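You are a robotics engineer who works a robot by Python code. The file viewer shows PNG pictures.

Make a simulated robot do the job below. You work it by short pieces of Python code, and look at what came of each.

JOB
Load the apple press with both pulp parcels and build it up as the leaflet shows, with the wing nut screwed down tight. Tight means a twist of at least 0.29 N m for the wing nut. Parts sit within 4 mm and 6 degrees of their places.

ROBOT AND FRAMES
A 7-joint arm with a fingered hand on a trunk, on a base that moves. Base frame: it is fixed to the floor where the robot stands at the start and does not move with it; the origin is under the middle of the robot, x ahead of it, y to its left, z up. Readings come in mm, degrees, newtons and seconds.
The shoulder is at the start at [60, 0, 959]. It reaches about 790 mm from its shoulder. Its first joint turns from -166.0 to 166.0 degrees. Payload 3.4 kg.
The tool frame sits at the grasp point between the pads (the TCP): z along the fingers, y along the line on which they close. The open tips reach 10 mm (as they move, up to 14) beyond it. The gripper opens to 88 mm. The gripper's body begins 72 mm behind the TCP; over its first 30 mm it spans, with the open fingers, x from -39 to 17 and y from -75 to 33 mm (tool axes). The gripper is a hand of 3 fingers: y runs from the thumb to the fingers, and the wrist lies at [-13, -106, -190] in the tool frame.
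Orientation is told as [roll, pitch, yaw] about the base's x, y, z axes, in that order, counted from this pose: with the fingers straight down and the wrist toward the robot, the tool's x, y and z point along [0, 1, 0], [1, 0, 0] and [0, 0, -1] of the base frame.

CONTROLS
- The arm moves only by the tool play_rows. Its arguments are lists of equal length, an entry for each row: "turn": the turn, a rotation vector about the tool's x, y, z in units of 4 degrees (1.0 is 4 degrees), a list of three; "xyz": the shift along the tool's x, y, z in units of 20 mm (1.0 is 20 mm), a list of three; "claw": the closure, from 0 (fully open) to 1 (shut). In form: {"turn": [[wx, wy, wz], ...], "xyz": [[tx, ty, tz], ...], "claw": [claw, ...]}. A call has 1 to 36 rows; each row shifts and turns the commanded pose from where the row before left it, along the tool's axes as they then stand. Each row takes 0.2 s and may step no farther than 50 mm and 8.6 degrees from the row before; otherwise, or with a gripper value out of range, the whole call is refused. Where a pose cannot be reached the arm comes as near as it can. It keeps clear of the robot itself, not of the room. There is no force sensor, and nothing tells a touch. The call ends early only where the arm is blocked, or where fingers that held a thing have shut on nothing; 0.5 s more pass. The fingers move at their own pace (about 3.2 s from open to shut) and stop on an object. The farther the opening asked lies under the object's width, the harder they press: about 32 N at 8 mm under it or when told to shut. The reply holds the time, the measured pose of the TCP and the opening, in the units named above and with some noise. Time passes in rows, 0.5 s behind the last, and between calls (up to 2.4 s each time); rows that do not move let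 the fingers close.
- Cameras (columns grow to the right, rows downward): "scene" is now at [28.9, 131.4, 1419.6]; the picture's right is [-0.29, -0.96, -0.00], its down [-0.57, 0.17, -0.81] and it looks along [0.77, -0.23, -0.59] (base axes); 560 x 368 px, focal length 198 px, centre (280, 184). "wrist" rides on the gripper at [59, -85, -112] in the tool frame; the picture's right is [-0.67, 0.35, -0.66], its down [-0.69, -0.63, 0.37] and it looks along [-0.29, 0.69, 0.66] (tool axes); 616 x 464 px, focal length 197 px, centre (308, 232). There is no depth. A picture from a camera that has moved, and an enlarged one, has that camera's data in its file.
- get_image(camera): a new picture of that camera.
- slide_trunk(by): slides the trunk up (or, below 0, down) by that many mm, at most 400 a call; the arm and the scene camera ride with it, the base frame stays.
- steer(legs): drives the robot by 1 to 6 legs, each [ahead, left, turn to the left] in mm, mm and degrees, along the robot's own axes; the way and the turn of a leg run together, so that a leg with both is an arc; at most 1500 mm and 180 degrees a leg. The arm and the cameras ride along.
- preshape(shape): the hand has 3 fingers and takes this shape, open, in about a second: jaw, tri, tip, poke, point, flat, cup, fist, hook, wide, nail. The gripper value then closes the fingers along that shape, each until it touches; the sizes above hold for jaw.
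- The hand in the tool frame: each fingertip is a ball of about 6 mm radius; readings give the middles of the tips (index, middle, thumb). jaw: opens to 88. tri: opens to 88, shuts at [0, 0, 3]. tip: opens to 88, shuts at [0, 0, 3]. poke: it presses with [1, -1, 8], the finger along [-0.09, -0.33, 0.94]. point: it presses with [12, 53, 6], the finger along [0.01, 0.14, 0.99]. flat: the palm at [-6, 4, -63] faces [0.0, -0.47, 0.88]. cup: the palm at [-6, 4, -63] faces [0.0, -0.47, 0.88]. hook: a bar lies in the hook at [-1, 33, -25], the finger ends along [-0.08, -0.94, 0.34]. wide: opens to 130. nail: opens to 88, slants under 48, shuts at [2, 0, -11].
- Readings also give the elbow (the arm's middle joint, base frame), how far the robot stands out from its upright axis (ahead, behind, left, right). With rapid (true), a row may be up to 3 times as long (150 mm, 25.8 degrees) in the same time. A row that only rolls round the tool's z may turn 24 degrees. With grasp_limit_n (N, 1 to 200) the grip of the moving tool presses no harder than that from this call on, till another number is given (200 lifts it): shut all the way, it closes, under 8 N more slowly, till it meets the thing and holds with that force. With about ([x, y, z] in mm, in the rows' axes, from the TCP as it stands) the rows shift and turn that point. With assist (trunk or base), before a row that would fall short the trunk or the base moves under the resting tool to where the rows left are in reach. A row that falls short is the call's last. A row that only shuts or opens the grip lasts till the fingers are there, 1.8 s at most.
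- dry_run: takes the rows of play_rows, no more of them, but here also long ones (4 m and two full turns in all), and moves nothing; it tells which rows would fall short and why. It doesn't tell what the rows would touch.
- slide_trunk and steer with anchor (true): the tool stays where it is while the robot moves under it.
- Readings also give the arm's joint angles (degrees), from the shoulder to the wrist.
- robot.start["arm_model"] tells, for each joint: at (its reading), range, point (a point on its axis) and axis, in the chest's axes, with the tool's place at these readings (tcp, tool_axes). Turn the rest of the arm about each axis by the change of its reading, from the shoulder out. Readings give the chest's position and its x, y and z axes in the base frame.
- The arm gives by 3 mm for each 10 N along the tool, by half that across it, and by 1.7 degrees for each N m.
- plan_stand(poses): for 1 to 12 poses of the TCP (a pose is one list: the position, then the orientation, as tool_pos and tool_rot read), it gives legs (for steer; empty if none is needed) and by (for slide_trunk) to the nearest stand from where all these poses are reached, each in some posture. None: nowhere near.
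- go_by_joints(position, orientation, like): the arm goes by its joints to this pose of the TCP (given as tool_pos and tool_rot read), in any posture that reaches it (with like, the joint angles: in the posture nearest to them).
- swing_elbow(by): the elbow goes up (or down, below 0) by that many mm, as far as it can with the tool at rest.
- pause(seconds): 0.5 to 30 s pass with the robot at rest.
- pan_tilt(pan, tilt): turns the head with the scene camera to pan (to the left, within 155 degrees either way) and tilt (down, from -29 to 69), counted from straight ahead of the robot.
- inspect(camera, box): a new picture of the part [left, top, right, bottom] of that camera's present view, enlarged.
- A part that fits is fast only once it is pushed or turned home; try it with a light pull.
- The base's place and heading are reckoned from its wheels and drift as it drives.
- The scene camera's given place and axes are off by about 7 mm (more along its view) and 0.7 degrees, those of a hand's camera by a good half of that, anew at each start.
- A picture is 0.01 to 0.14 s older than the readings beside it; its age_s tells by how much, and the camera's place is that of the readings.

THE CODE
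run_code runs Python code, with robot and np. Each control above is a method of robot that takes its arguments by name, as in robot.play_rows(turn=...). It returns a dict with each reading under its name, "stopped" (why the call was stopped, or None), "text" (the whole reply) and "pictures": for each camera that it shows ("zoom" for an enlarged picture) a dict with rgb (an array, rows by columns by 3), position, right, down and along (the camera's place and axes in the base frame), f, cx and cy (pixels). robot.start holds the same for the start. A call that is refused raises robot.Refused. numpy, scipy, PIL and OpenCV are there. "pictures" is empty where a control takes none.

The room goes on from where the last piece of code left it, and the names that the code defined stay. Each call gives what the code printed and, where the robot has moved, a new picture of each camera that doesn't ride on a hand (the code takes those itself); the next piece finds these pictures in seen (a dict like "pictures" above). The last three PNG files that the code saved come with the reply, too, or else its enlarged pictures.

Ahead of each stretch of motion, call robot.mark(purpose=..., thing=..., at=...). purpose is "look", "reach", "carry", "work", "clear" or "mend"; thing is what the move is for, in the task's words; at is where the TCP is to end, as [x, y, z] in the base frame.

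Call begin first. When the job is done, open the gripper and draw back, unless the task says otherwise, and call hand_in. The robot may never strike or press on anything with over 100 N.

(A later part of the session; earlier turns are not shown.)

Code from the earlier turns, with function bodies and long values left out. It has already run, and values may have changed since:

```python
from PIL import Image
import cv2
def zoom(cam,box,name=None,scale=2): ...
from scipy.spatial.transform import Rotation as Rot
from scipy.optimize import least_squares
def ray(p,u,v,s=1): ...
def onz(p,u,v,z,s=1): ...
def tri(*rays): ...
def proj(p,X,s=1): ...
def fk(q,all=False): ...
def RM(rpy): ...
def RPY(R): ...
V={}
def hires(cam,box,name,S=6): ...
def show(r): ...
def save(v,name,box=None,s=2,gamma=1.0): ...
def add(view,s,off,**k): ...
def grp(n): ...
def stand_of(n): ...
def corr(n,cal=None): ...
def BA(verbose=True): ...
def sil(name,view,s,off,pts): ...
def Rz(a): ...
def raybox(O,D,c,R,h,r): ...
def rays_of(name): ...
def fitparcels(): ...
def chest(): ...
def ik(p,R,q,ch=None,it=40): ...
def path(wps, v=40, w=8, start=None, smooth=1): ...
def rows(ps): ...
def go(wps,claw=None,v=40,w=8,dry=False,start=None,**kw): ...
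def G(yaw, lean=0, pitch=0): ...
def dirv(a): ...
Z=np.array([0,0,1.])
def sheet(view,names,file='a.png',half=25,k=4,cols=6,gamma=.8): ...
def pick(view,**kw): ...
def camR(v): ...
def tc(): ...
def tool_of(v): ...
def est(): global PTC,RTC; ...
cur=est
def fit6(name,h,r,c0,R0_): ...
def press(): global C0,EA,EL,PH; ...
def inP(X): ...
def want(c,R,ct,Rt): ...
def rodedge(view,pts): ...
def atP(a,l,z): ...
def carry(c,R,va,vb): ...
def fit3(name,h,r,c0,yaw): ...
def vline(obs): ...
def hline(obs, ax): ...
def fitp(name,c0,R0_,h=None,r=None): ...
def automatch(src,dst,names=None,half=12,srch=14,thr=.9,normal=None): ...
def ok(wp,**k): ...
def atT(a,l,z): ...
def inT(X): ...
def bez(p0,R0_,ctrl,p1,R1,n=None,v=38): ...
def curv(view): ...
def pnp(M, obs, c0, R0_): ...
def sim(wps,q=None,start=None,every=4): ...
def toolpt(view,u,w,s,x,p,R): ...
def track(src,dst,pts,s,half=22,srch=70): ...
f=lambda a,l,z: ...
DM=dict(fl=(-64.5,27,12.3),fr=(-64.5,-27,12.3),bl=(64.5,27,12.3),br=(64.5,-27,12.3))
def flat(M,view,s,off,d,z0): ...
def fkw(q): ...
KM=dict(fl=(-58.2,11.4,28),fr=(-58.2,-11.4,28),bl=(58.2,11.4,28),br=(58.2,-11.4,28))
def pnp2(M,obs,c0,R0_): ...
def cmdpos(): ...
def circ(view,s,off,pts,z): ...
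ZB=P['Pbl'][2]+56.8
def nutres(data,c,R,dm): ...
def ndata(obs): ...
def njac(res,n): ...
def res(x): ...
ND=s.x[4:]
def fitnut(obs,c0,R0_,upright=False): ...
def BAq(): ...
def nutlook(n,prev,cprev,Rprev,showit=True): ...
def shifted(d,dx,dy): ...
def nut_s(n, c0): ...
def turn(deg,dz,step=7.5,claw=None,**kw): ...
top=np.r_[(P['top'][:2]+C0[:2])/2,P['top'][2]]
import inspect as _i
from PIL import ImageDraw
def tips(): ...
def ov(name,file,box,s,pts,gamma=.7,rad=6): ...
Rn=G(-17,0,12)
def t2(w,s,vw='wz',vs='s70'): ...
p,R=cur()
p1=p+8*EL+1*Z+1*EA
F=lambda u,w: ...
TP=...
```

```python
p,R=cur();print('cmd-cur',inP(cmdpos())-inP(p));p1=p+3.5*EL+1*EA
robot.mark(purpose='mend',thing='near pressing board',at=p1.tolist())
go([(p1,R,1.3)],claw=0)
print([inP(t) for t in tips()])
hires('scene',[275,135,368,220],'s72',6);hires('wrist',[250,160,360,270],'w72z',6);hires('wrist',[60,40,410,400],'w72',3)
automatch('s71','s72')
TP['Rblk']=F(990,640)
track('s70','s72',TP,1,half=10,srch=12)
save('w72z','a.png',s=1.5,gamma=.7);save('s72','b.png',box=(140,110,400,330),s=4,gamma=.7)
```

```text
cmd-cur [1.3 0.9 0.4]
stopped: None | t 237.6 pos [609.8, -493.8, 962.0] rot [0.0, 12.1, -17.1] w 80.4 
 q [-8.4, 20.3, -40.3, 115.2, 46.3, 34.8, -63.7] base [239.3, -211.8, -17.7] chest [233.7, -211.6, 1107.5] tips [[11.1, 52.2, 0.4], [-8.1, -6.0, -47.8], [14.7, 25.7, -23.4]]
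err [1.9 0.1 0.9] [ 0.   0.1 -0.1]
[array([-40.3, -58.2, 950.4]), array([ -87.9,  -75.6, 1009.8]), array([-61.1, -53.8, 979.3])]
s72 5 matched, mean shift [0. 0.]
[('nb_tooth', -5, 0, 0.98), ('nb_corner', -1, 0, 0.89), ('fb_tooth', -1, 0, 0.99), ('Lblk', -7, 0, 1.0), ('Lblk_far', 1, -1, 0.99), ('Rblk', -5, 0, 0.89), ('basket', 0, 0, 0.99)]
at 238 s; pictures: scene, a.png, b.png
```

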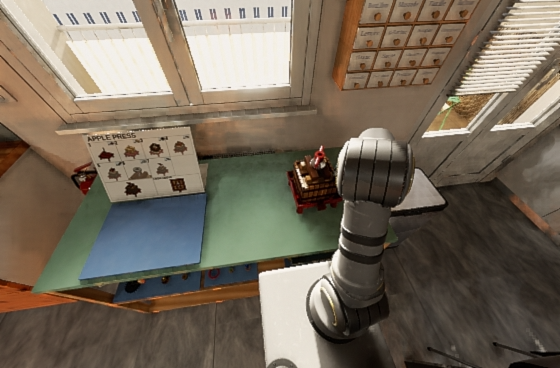

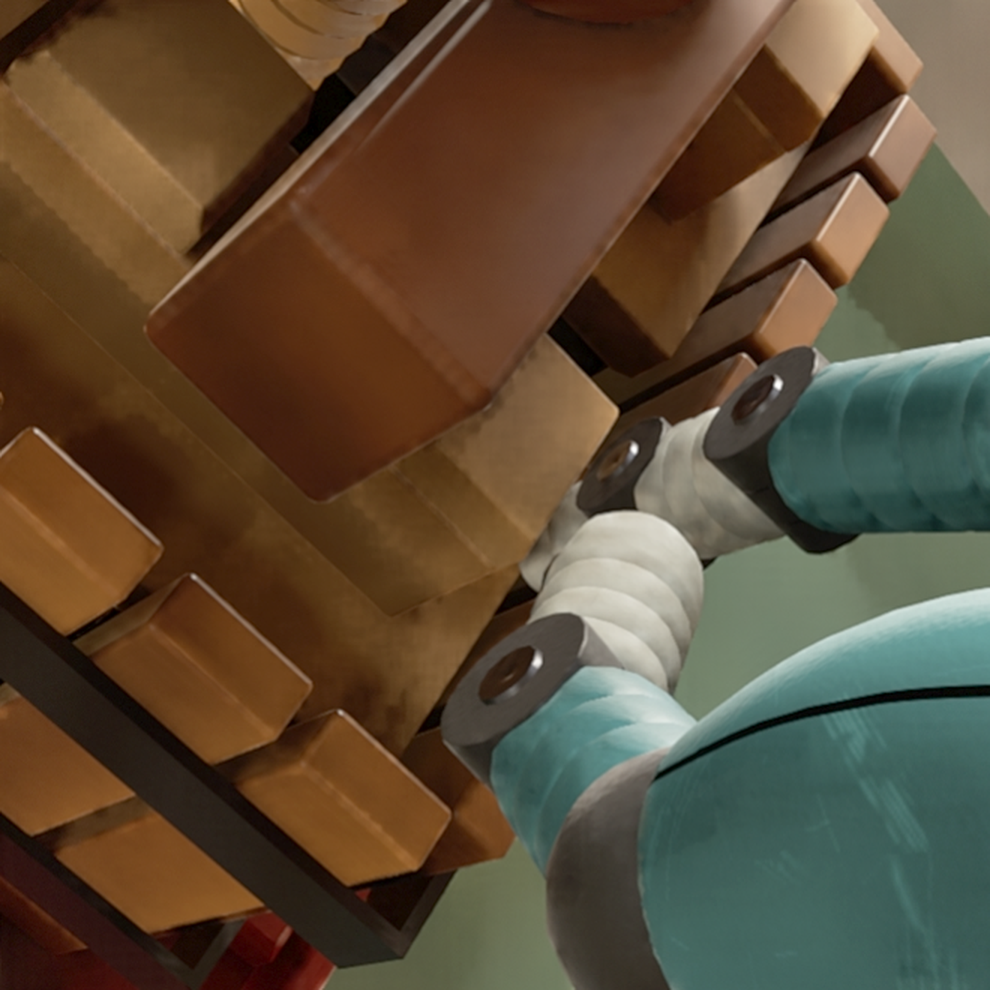

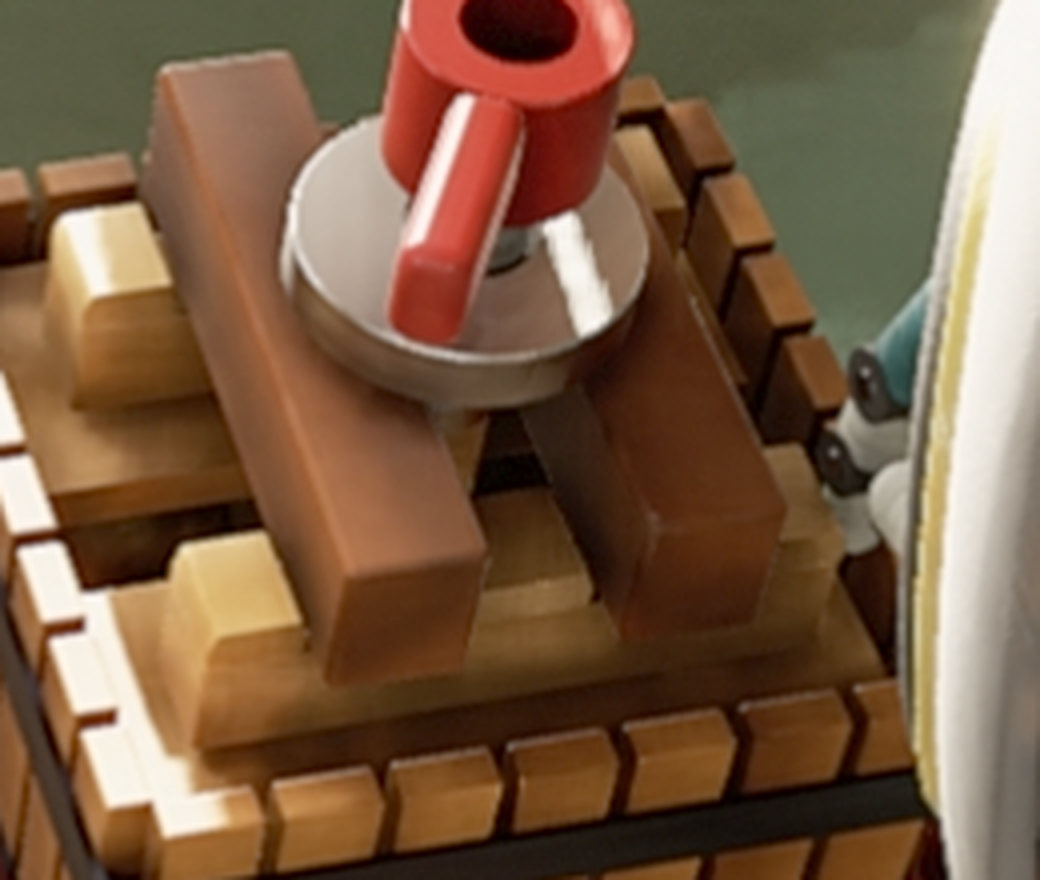

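```python
BAq()
print({k:np.round(v,1).tolist() for k,v in KM.items()})
flat(DM,'s72',4,(140,110),dict(f_fl=(183,542),f_fr=(218,637),f_bl=(266,530),f_br=(302,624),b_bl=(801,444),b_br=(840,535)),ZB+1)
v=corr('s72')
for n,(u,w) in dict(Lbl=(165,66),Lbr=(290,51),Lfl=(345,574),Lfr=(486,552),Rfl=(655,530),Rfr=(785,508)).items(): print(n,inP(onz(v,u/4+140,w/4+110,977)))
nut_s(72,top+20*Z)
save('s72','a.png',box=(200,40,340,230),s=6,gamma=.8)
```

```text
cost 537.2 1396 ["w63 1.95 [('NHfr', 4.1), ('matbr', 3.2)]"]
press [ 715.9 -451.8    0. ] -14.9 top [ 715.9 -452.1 1014.1] rim 854.9
{'fl': [-58.2, 11.4, 28.0], 'fr': [-58.2, -11.4, 28.0], 'bl': [58.2, 11.4, 28.0], 'br': [58.2, -11.4, 28.0], 'fl0': [-58.2, 11.4, 0.3], 'fr0': [-58.2, -11.4, 0.3], 'bl0': [58.2, 11.4, 0.3], 'br0': [58.2, -11.4, 0.3]}
c [ 678.7 -441.3] T [ 781.2 -212.7  912.7] P [-38.5   0.5 912.7] yaw -105.0 [0.6 0.6 0.6 0.7 0.5 0.8]
Lbl [ 59.1  34.  977. ]
Lbr [ 58.3  11.7 977. ]
Lfl [-57.5  38.7 977. ]
Lfr [-57.7  15.4 977. ]
Rfl [-58.7 -12.3 977. ]
Rfr [-58.6 -34.2 977. ]
bore px 269.6 116.1 435 on axis -> [  -0.5    0.  1034.6]
at 238 s; pictures: a.png
```

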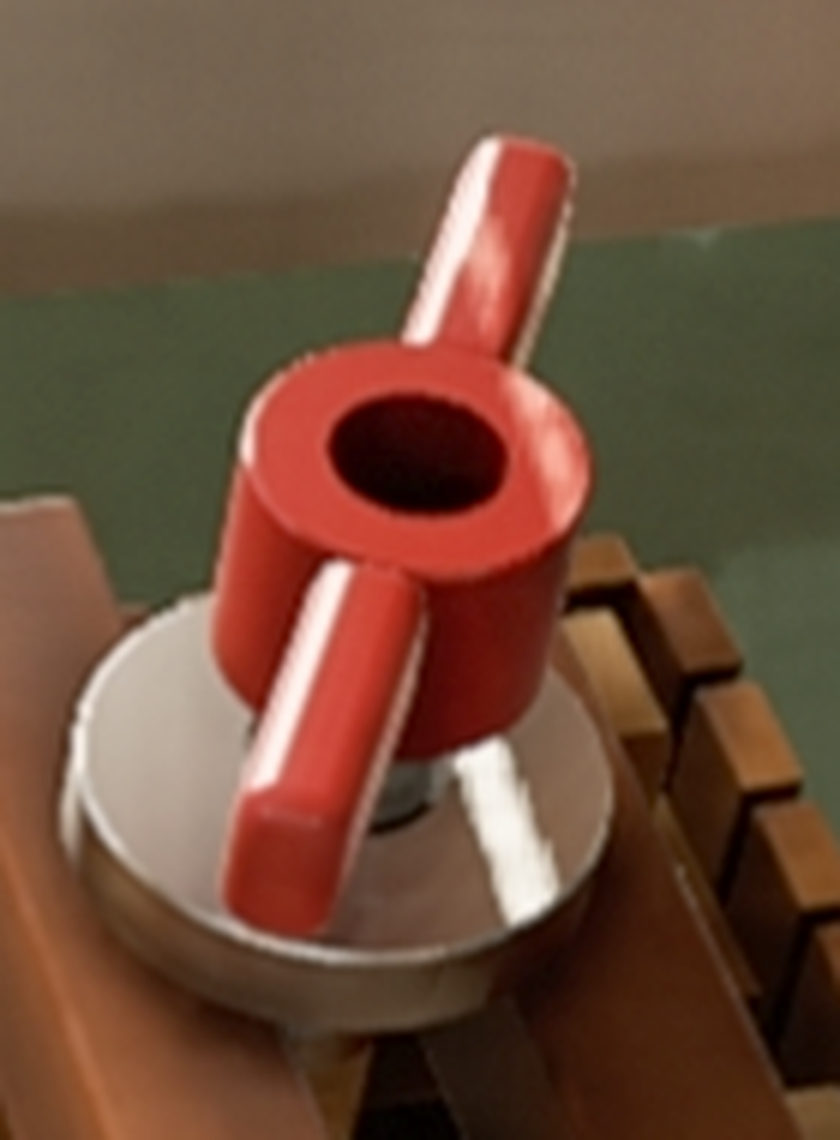

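```python
TI=np.array([11.8,53.1,0.1]);ZT0=1034.3;A0=164.0
def crankpt(ang,r=42):
    z=ZT0-10-max(0,A0-ang)/360*6
    return np.r_[top[:2],z]+r*(np.cos(np.radians(ang))*EA+np.sin(np.radians(ang))*EL)-Rn@TI
p,R=cur()
wp=[(p-4*EL+3*Z,Rn),(p-5*EL+22*Z,Rn),(p-1*EL+2*EA+50*Z,Rn),(crankpt(228,54)-5*Z,Rn),(crankpt(205,44),Rn),(crankpt(182),Rn),(crankpt(165),Rn),(crankpt(148),Rn)]
wp+=[(crankpt(a),Rn) for a in (126,100,72,44,16,-12,-40,-68,-96,-120,-136)]
robot.mark(purpose='work',thing='wing nut',at=wp[-1][0].tolist())
if ok(wp): go(wp,claw=0)
print([inP(t) for t in tips()])
hires('scene',[275,135,368,220],'s73',6);hires('wrist',[60,40,410,400],'w73',3)
save('w73','a.png',s=1,gamma=.8);save('s73','b.png',s=2,gamma=.8)
```

```text
19 every row is in reach
stopped: None | t 242.0 pos [624.5, -466.9, 1030.1] rot [0.1, 12.0, -17.0] w 0.0 
 q [-16.3, 9.5, -42.2, 112.5, 26.3, 40.2, -42.2] base [239.3, -211.8, -17.7] chest [234.0, -211.5, 1107.8] tips [[10.9, 51.6, 1.4], [-8.1, -6.0, -47.8], [14.7, 25.7, -23.4]]
err [-0.7  1.  -0.4] [ 0.1 -0.   0. ]
[array([ -33.4,  -29.2, 1017.9]), array([ -80.2,  -46.6, 1078. ]), array([ -53.4,  -24.7, 1047.6])]
at 242 s; pictures: scene, a.png, b.png
```

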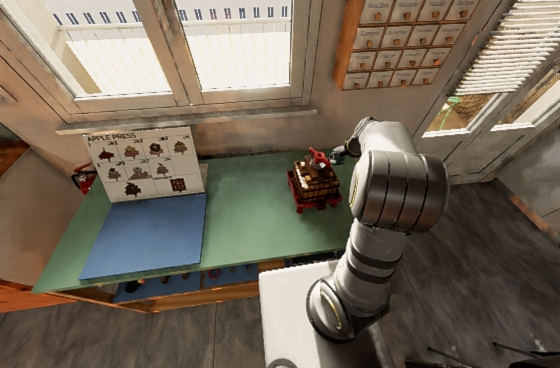

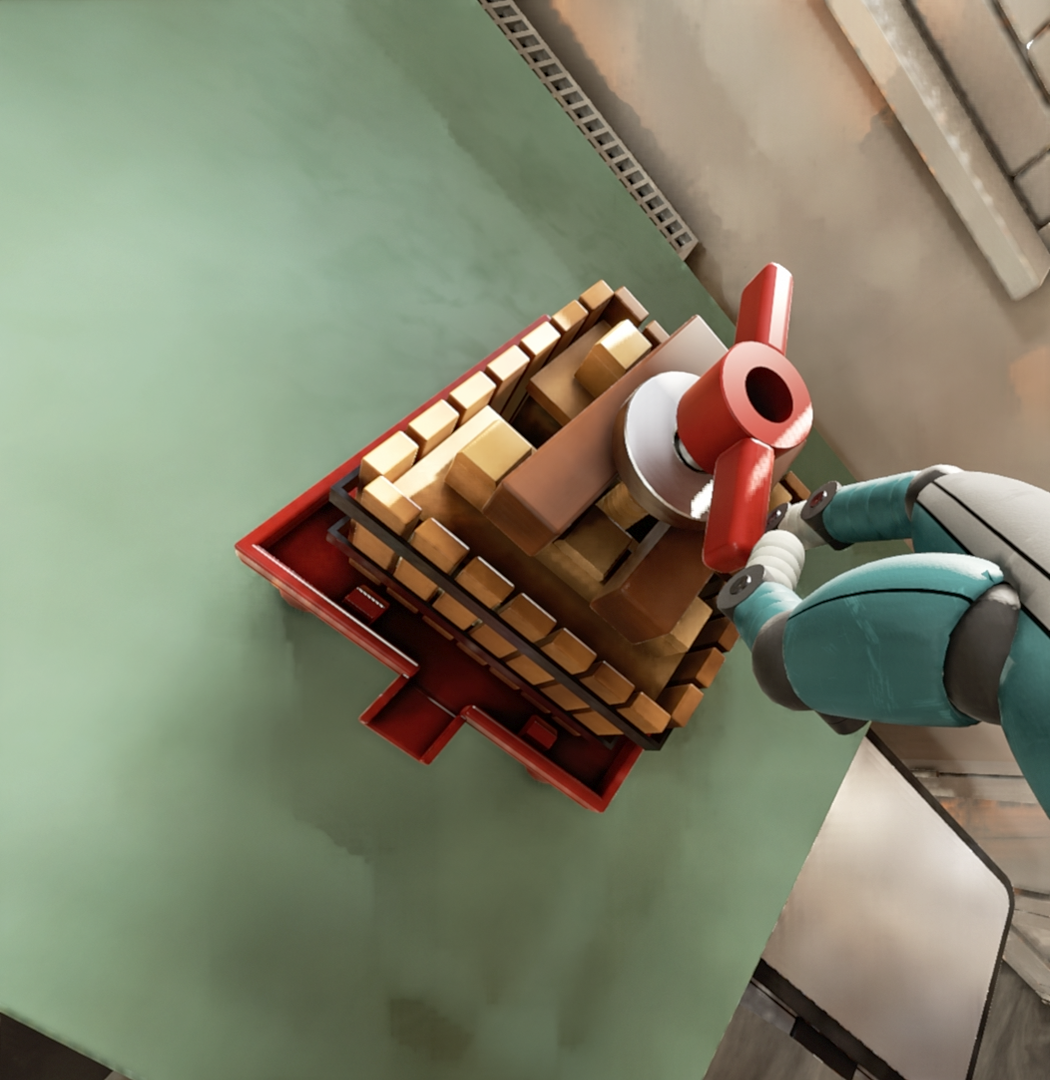

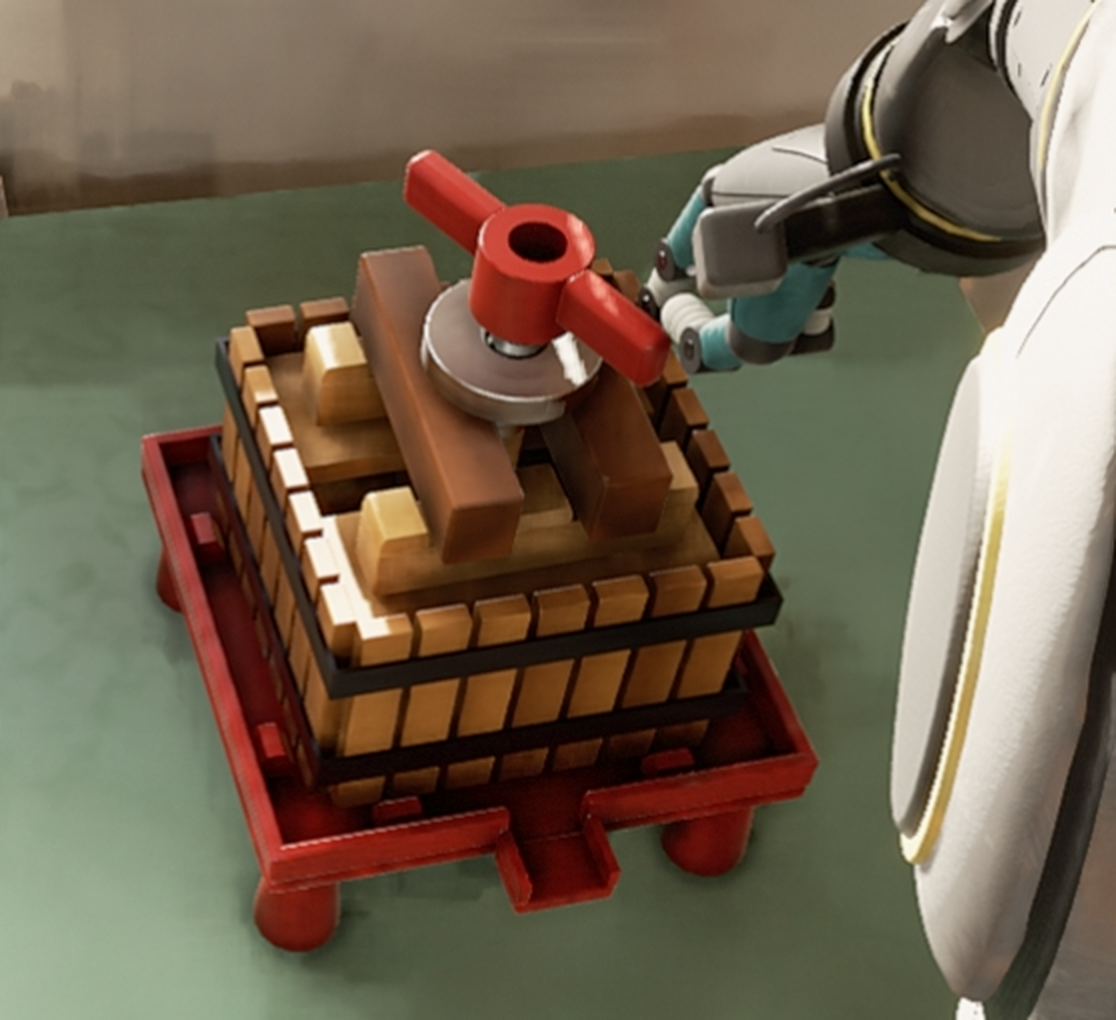

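```python
automatch('s72','s73');BAq();nut_s(73,top+15*Z)
def circ(c,r,n=72): return [c+r*dirv(a) for a in np.linspace(0,360,n,endpoint=False)]
def ovp(name,file,box,s,pts,gamma=.8):
    v=corr(name);im=Image.fromarray((255*(v['rgb']/255.)**gamma).astype(np.uint8)).crop(box);im=im.resize((int(im.width*s),int(im.height*s)),Image.LANCZOS);d=ImageDraw.Draw(im)
    for u,w in (proj(v,np.array(pts))-box[:2])*s: d.ellipse([u-1,w-1,u+1,w+1],fill='cyan')
    im.save(file)
ax=np.r_[top[:2],0]
print(ND)
ovp('s73','a.png',(190,65,345,225),7,circ(ax+1029.4*Z,18)+circ(ax+1002.1*Z,18)+circ(ax+986.4*Z,28.5))
```

```text
s73 5 matched, mean shift [-0.1 -0.1]
cost 539.6 1406 ["w63 1.95 [('NHfr', 4.1), ('matbr', 3.2)]"]
press [ 715.9 -451.8    0. ] -14.89 top [ 715.9 -452.1 1014.1] rim 854.9
bore px 268.9 121.3 433 on axis -> [  -0.5    0.  1030.5]
[18.1  9.5 27.3 54.7 11.7 20.   3.8]
at 242 s; pictures: a.png
```

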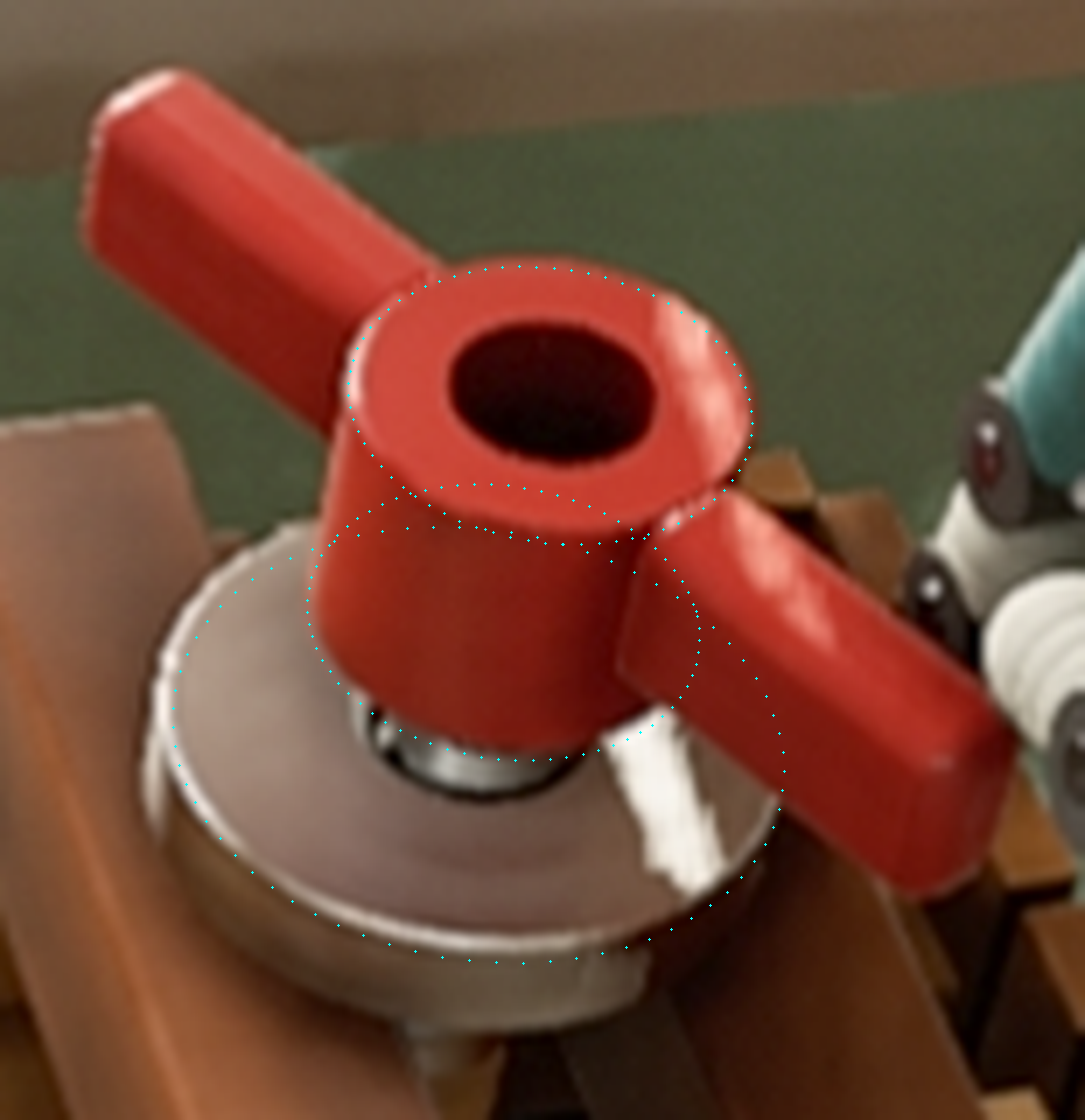

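```python
ZT0=1030.5;A0=-136.;PITCH=5.2
def crankpt(ang,r=42):
    z=ZT0-10.5-max(0,A0-ang)/360*PITCH
    return np.r_[top[:2],z]+r*(np.cos(np.radians(ang))*EA+np.sin(np.radians(ang))*EL)-Rn@TI
def crank(a0,a1,step=29):
    n=int(np.ceil(abs(a1-a0)/step))+1;w=np.minimum(1,np.minimum(np.arange(n)+1,n-np.arange(n))/2);u=np.cumsum(w)/w.sum()
    wp=[(crankpt(a0+(a1-a0)*k),Rn) for k in u]
    robot.mark(purpose='work',thing='wing nut',at=wp[-1][0].tolist())
    if ok(wp): go(wp,claw=0)
    print([inP(t) for t in tips()])
TI=np.array([11.8,52.3,0.6])
crank(-136,-136-720)
hires('scene',[275,135,368,220],'s74',6);hires('wrist',[60,40,410,400],'w74',3)
save('w74','a.png',s=1,gamma=.8);save('s74','b.png',s=2,gamma=.8)
automatch('s73','s74');BAq();nut_s(74,top+6*Z)
```

```text
26 every row is in reach
stopped: None | t 247.8 pos [625.6, -468.0, 1022.0] rot [0.1, 12.0, -17.0] w 80.8 
 q [-7.4, 9.8, -32.7, 112.6, 25.3, 38.6, -41.7] base [239.3, -211.8, -17.7] chest [235.5, -210.4, 1107.3] tips [[11.2, 52.9, -1.0], [-8.1, -6.0, -47.8], [14.7, 25.7, -23.4]]
err [-0.5 -0.2  1.5] [ 0. -0.  0.]
[array([ -30.2,  -30.1, 1012.6]), array([ -78.8,  -47.7, 1070.6]), array([ -52.1,  -25.8, 1040.1])]
s74 5 matched, mean shift [-0.1 -0.1]
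cost 541.9 1416 ["w63 1.95 [('NHfr', 4.1), ('matbr', 3.2)]"]
press [ 715.9 -451.8    0. ] -14.89 top [ 715.9 -452.1 1014.1] rim 854.9
bore px 266.8 130.0 304 on axis -> [  -0.4    0.1 1022.4]
at 248 s; pictures: scene, a.png, b.png
```

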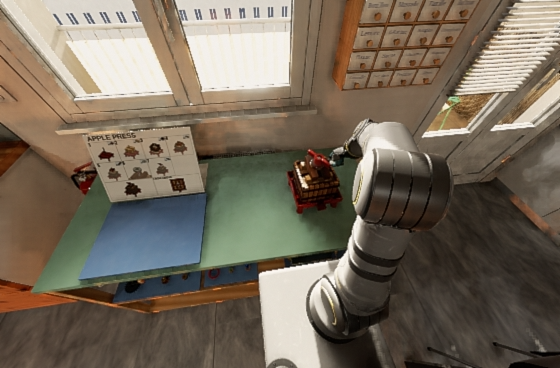

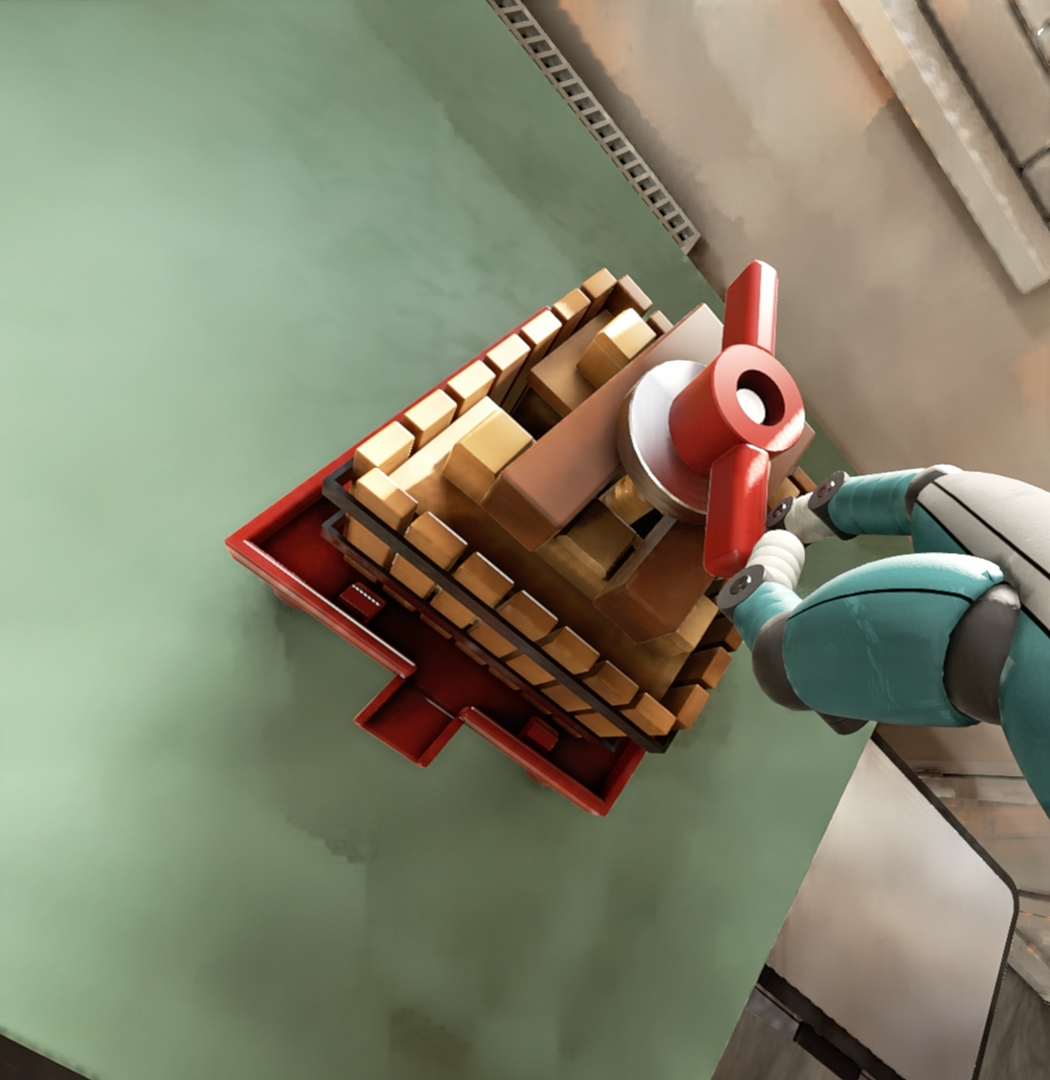

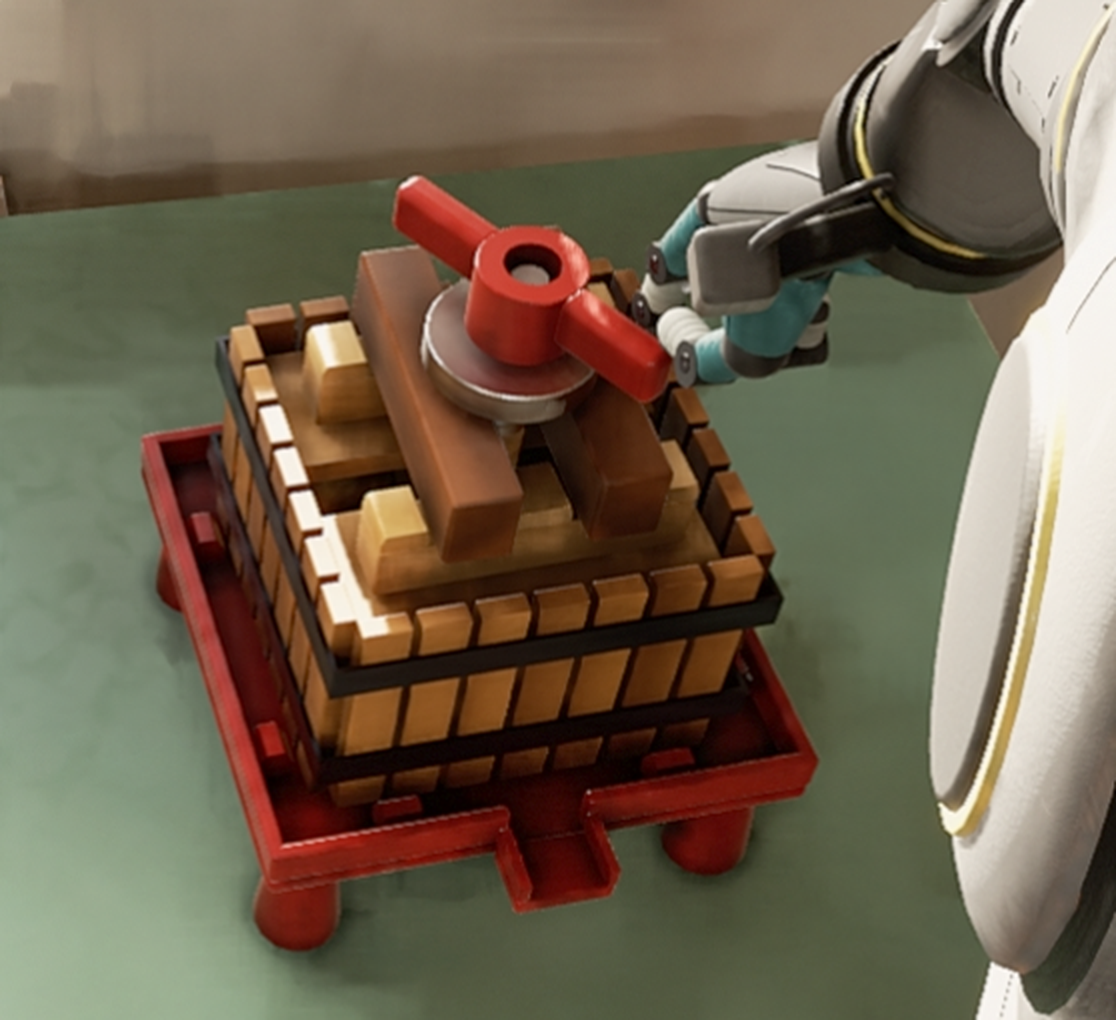

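```python
from scipy.optimize import minimize
def nut_parts(D=ND):
    Rh,_,H,L,T,Hw,rr=D
    a=np.radians(np.arange(0,360,7.5));c=np.stack([np.cos(a),np.sin(a),0*a],1)
    hub=np.vstack([c*(Rh-.6),c*Rh-.6*Z,c*Rh-(H-.6)*Z,c*(Rh-.6)-H*Z])
    sp=np.random.RandomState(0).randn(150,3);sp=sp/np.linalg.norm(sp,axis=1)[:,None]*rr
    wing=np.vstack([sp+[sx*(L-rr),sy*(T/2-rr),z] for sx in(-1,1) for sy in(-1,1) for z in(-rr,-Hw+rr)])
    return hub,wing
NP_=nut_parts()
def redmask(v):
    a=v['rgb'].astype(float)+1;q=a[...,0]/np.maximum(a[...,1],1)
    return np.clip((q-2.2)/.9,0,1)
def sil(v,c,yaw,box,k=4):
    m=np.zeros(((box[3]-box[1])*k,(box[2]-box[0])*k),np.uint8)
    for Pn in NP_:
        uv=((proj(v,Pn@Rz(yaw).T+c)-box[:2])*k-.5)*16
        cv2.fillConvexPoly(m,cv2.convexHull(uv.astype(np.int32)),255,cv2.LINE_AA,4)
    return cv2.resize(m,None,fx=1/k,fy=1/k,interpolation=cv2.INTER_AREA)/255.
def wings(name,file,z,yaw,box=(180,60,355,225),s=6):
    v=corr(name);m=sil(v,np.r_[top[:2],z],yaw,box);m=cv2.resize(m,None,fx=s,fy=s,interpolation=cv2.INTER_CUBIC)
    im=np.array(Image.fromarray((255*(v['rgb']/255.)**.8).astype(np.uint8)).crop(box).resize(m.shape[::-1],Image.LANCZOS))
    cs,_=cv2.findContours((m>.5).astype(np.uint8),cv2.RETR_LIST,cv2.CHAIN_APPROX_NONE)
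    for c in cs:
        for q in c[::6,0]: cv2.circle(im,tuple(map(int,q)),1,(0,255,255),-1)
    for q in (proj(v,np.array(circ(np.r_[top[:2],z],9.5,36)))-box[:2])*s: cv2.circle(im,tuple(map(int,q)),1,(0,255,255),-1)
    Image.fromarray(im).save(file)
wings('s74','a.png',1020.4,15);wings('s73','b.png',1030.5,12)
ovp('w70','c.png',(600,0,1050,360),2.5,circ(ax+1034.6*Z,18)+circ(ax+1007.3*Z,18)+circ(ax+987*Z,28.5)+circ(ax+977*Z,28.5)+circ(ax+987*Z,10.5),gamma=1.3)
```

```text
at 248 s; pictures: a.png, b.png, c.png
```

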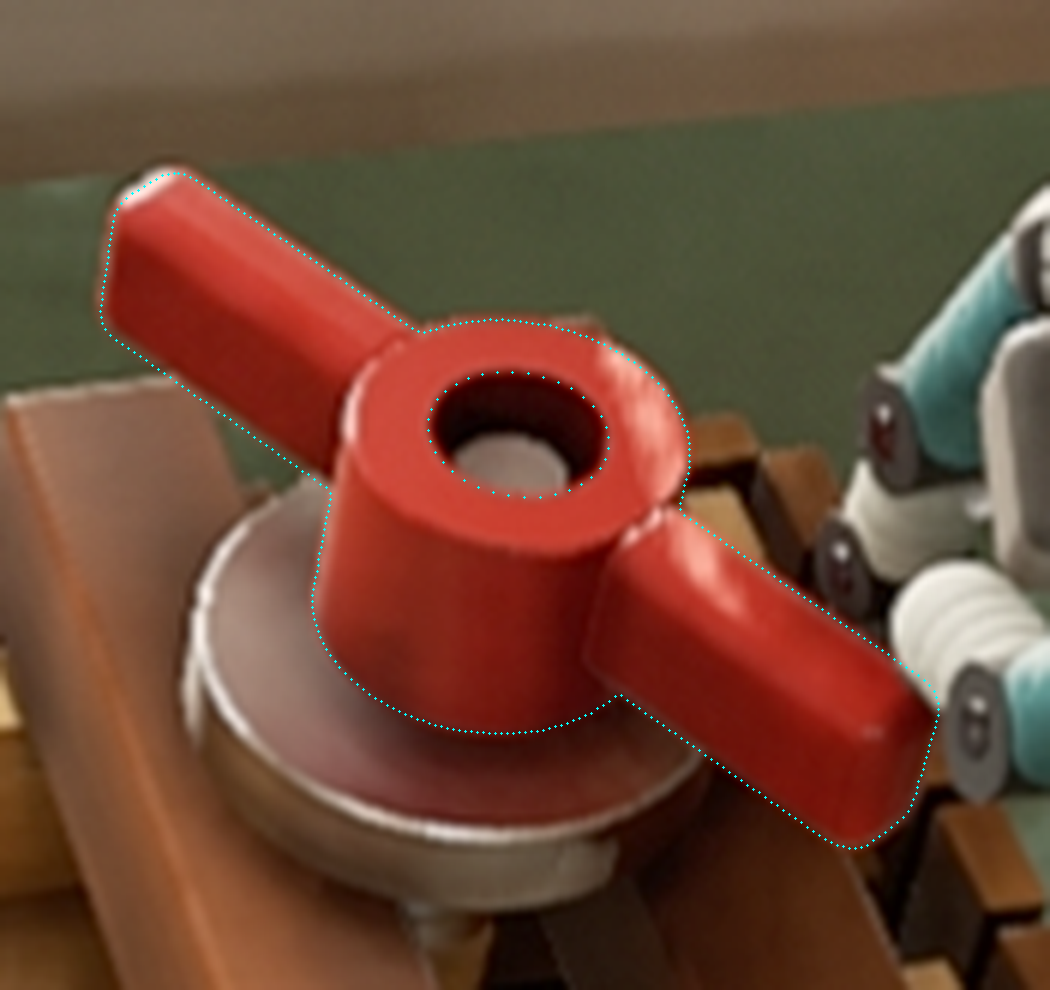

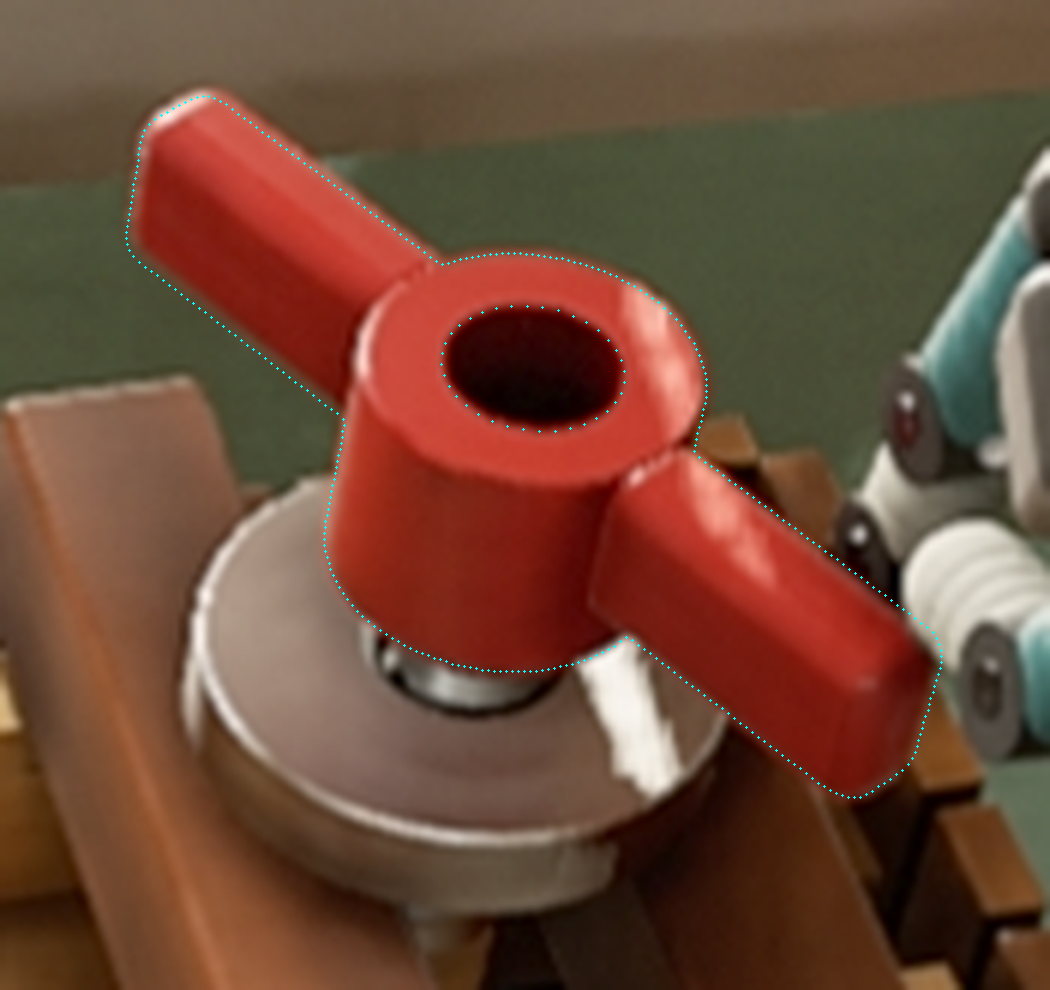

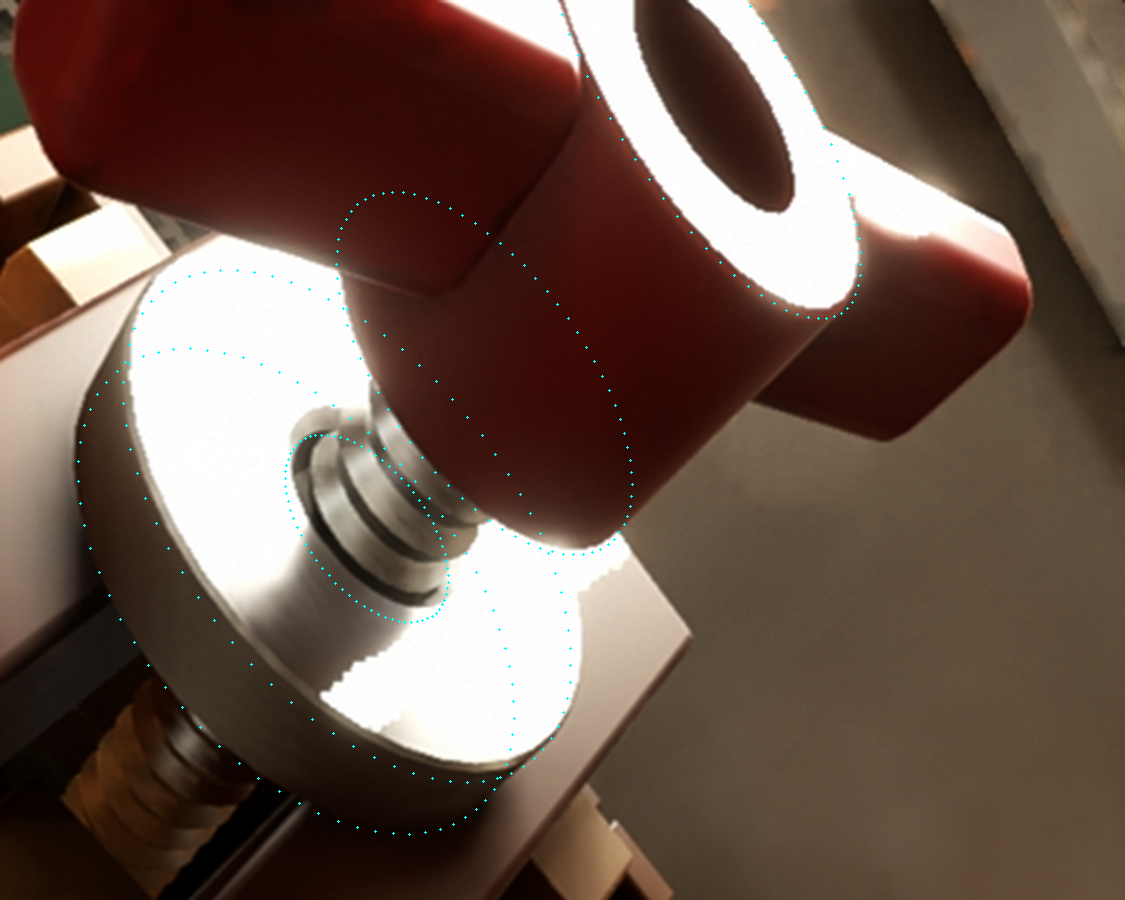

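```python
def rays(n,s,off,L): v=corr(n);return [ray(v,u/s+off[0],w/s+off[1]) for u,w in L]
wt=rays('w70',2.5,(600,0),[(130,380),(140,300),(160,265),(145,470),(190,560),(240,625),(320,700),(400,748),(470,767),(530,755),(570,705),(581,650)])
wb=rays('w70',2.5,(600,0),[(76,430),(80,500),(110,590),(150,660),(200,722),(260,775),(330,818),(400,833),(470,815)])
nt=rays('w70',2.5,(600,0),[(562,0),(580,60),(620,140),(700,238),(780,298),(820,309),(857,260),(850,200),(752,5)])
nb=rays('w70',2.5,(600,0),[(343,280),(372,380),(430,465),(490,518),(560,547),(620,533)])
st_=rays('s69',5,(140,110),[(372,290),(385,365),(430,415),(520,447),(620,458),(720,440),(790,385),(817,310),(800,240),(440,165),(390,220)])
sb=rays('s69',5,(140,110),[(365,370),(420,455),(520,503),(600,514),(700,497),(760,460)])
def cres(RS,c,r,sh=0): return [np.linalg.norm(((o+sh)+d*(c[2]-(o+sh)[2])/d[2]-c)[:2])-r for o,d in RS]
def res(x):
    c=ax+[x[0],x[1],0];sh=x[6:9]
    return np.r_[cres(wt,c+x[2]*Z,x[4],sh),cres(wb,c+x[3]*Z,x[5],sh),cres(nt,ax+1034.6*Z,17.8,sh),cres(nb,ax+x[9]*Z,18,sh),cres(st_,c+x[2]*Z,x[4]),cres(sb,c+x[3]*Z,x[5]),x[:2]*.7,sh*.3]
s=least_squares(res,[0.1,0.1,987,977,29,29,0.1,0.1,0.1,1007.3],loss='soft_l1',f_scale=.5);print(np.round(s.x,2).tolist(),s.fun.std())
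```

```text
[-0.07, 0.38, 988.57, 977.17, 29.16, 29.07, -1.7, 0.06, 0.48, 1006.97] 0.6058385338343504
at 248 s; pictures: none, as the robot has not moved
```

```python
for n in range(57,69):
    for k in ('w%d'%n,'s%d'%n):
        if k in V:
            s_=V[k]['st'];print(k,s_['time_s'],inP(s_['tool_pos']),s_['tool_rot'],s_['gripper_width'],s_['shape'],s_['fingertips'],s_['joint angles']);break
save('w66','a.png',s=.8)
```

```text
w57 193.9 [   0.8   -0.2 1006.9] [0.0, 0.2, -30.1] 51.8 jaw [[4.6, 32.0, 2.3], [-8.7, 31.5, 2.9], [-0.6, -31.8, 3.4]] [35.2, 32.1, -6.5, 75.9, 29.8, 42.0, -44.2]
w58 197.7 [  -1.1    1.5 1037.4] [0.0, 0.1, -30.1] 69.4 jaw [[5.4, 39.4, 2.8], [-8.8, 39.1, 2.9], [0.4, -42.0, 3.0]] [34.6, 30.7, -7.5, 72.3, 27.9, 46.6, -41.2]
w59 202.9 [-178.6  590.1  856.2] [0.0, -0.1, -21.4] 48.2 jaw [[5.3, 29.4, 3.9], [-8.6, 29.9, 3.0], [0.0, -30.4, 3.4]] [-45.5, 18.8, 13.9, 130.2, -75.2, 37.9, 126.4]
w60 206.2 [-176.5  591.4  809.9] [-0.1, -0.1, -20.9] 30.0 jaw [[5.5, 20.6, 2.4], [-8.5, 20.9, 3.0], [1.5, -21.3, 1.2]] [-48.0, 28.3, 11.2, 128.7, -87.1, 36.9, 139.5]
w61 207.4 [-173.2  590.4  845.3] [-0.1, 0.0, -20.9] 29.4 jaw [[5.5, 20.6, 2.4], [-8.5, 20.9, 3.0], [1.5, -21.3, 1.2]] [-45.8, 21.4, 12.8, 129.4, -78.5, 37.0, 128.9]
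w62 213.2 [ -19.8  174.4 1068.2] [0.1, -0.2, -0.2] 28.1 jaw [[5.5, 20.6, 2.4], [-9.0, 19.5, 3.1], [0.8, -20.6, 2.6]] [-12.6, 4.5, -5.7, 111.9, 14.9, 27.5, -21.3]
w63 216.5 [  -3.1   -1.1 1046.2] [-2.6, -0.7, 62.9] 28.2 jaw [[5.5, 20.6, 2.4], [-9.0, 19.5, 3.1], [0.8, -20.6, 2.6]] [19.8, 37.6, -4.8, 69.7, 40.2, 83.4, -113.9]
w64 218.3 [  -1.6    1.5 1028.8] [-2.2, -0.2, 63.0] 29.1 jaw [[3.9, 19.1, 3.7], [-9.0, 19.5, 3.1], [-0.1, -21.7, 1.6]] [19.5, 38.9, -4.6, 70.5, 39.9, 81.5, -114.6]
w65 218.9 [  -2.5   -0.1 1027.9] [-2.4, -0.1, 62.8] 29.6 jaw [[3.9, 19.1, 3.7], [-8.7, 19.7, 1.9], [-0.1, -21.7, 1.6]] [19.5, 38.9, -4.6, 70.8, 39.9, 81.2, -114.8]
w66 222.2 [   2.2    3.1 1026.7] [-2.7, -0.2, -41.5] 30.4 jaw [[3.3, 20.2, 2.1], [-9.5, 20.6, 2.0], [0.0, -20.4, 2.2]] [-37.7, 20.3, -50.4, 108.4, 7.1, 23.0, 11.5]
w67 225.3 [   1.4   -2.3 1024. ] [-2.8, -0.5, -138.4] 29.8 jaw [[4.8, 19.1, 3.3], [-8.9, 19.3, 1.9], [0.8, -22.2, 2.5]] [-29.6, 64.0, -67.3, 56.4, 19.6, 96.2, 97.9]
w68 233.3 [ -77.1  -78.1 1070.8] [0.5, 12.0, -17.3] 0.0 point [[12.5, 55.6, -0.9], [-8.0, -6.0, -44.6], [15.5, 34.9, -18.9]] [-13.2, 13.6, -46.6, 101.5, 30.0, 50.8, -46.4]
at 248 s; pictures: a.png
```

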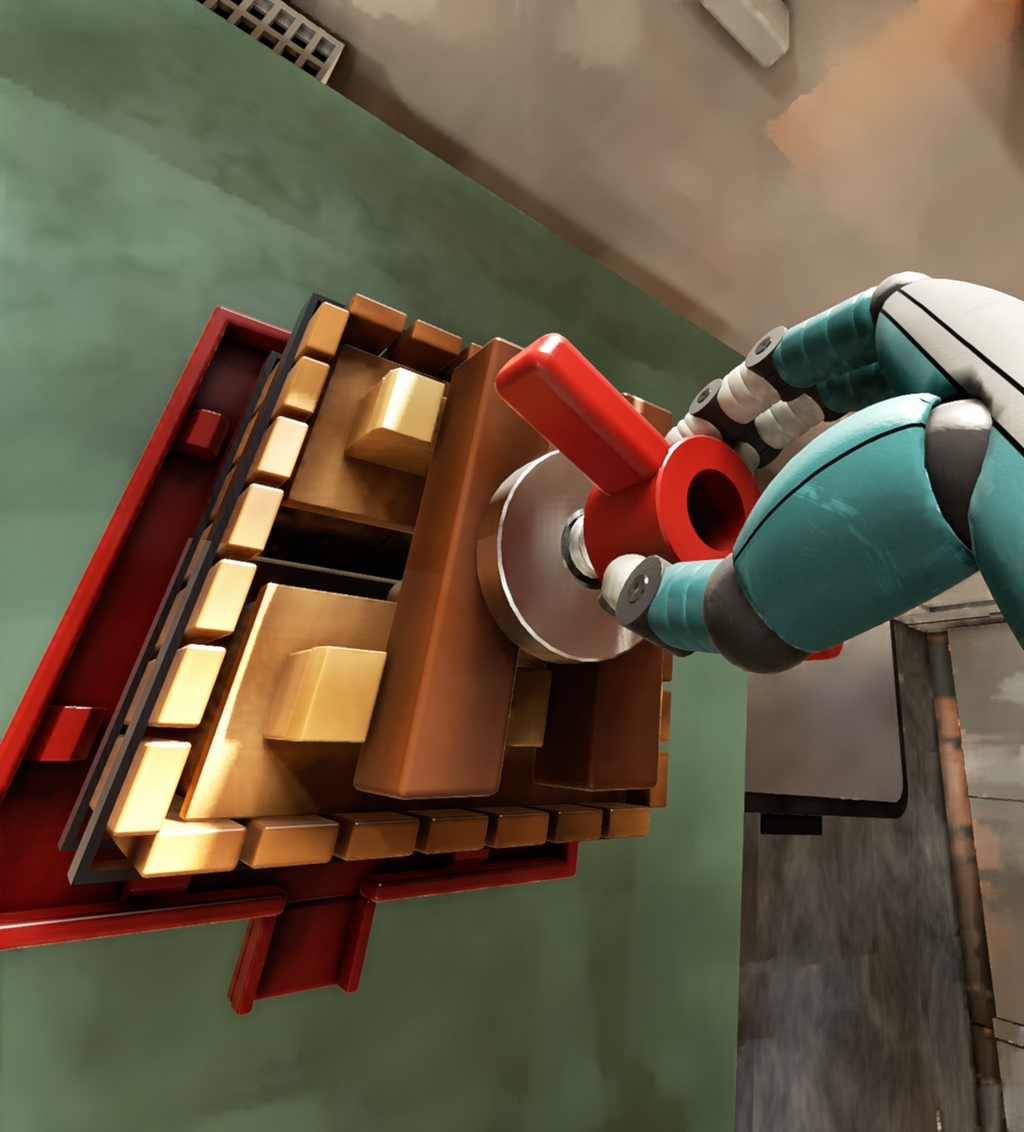

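```python
ZT0=1020.4;A0=-136.;PITCH=5.0
Rg=G(72);rv=Rot.from_matrix(Rn.T@Rg).as_rotvec()
angs=[-150,-176,-203,-230,-257,-284,-311,-336,-352,-357];N=14
Rk=[Rn@Rot.from_rotvec(rv*min(1,(i+1)/13)).as_matrix() for i in range(N)]
wp=[(crankpt(a)+Rn@TI-Rk[i]@TI,Rk[i],49) for i,a in enumerate(angs)]
pe=ax+1046*Z
pa=crankpt(-354)+Rn@TI-Rk[10]@TI+8*Z;pb=crankpt(-350)+Rn@TI-Rk[11]@TI+27*Z
wp+=[(pa,Rk[10],49),(pb,Rk[11],49),((pb+pe)/2+4*Z,Rk[12],49),(pe,Rg,49)]
print([inP(w[0]) for w in wp[-6:]])
robot.mark(purpose='work',thing='wing nut',at=pe.tolist())
if ok(wp): go(wp,claw=0)
hires('scene',[275,135,368,220],'s75',6);hires('wrist',[60,40,410,400],'w75',3)
save('w75','a.png',s=1,gamma=.8);save('s75','b.png',s=2,gamma=.8)
automatch('s74','s75');BAq();wings('s75','c.png',1017.3,155)
```

```text
[array([  25. ,  -45.2, 1010.2]), array([  31.4,  -50.4, 1009.4]), array([  37.6,  -49.1, 1016.7]), array([  43.5,  -46.2, 1035.1]), array([  21.5,  -23.1, 1044.5]), array([  -0.5,    0. , 1046. ])]
14 would fall short: row 12 (row 12: the arm is stretched; short by 5.0 mm and 2.0 degrees; another posture of the arm reaches the last pose; with assist the robot looks for a place from which the rows are in reach)
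s75 5 matched, mean shift [-0.1 -0.1]
cost 544.1 1426 ["w63 1.95 [('NHfr', 4.1), ('matbr', 3.2)]"]
press [ 715.9 -451.8    0. ] -14.89 top [ 715.9 -452.2 1014.1] rim 854.9
at 248 s; pictures: scene, a.png, b.png, c.png
```

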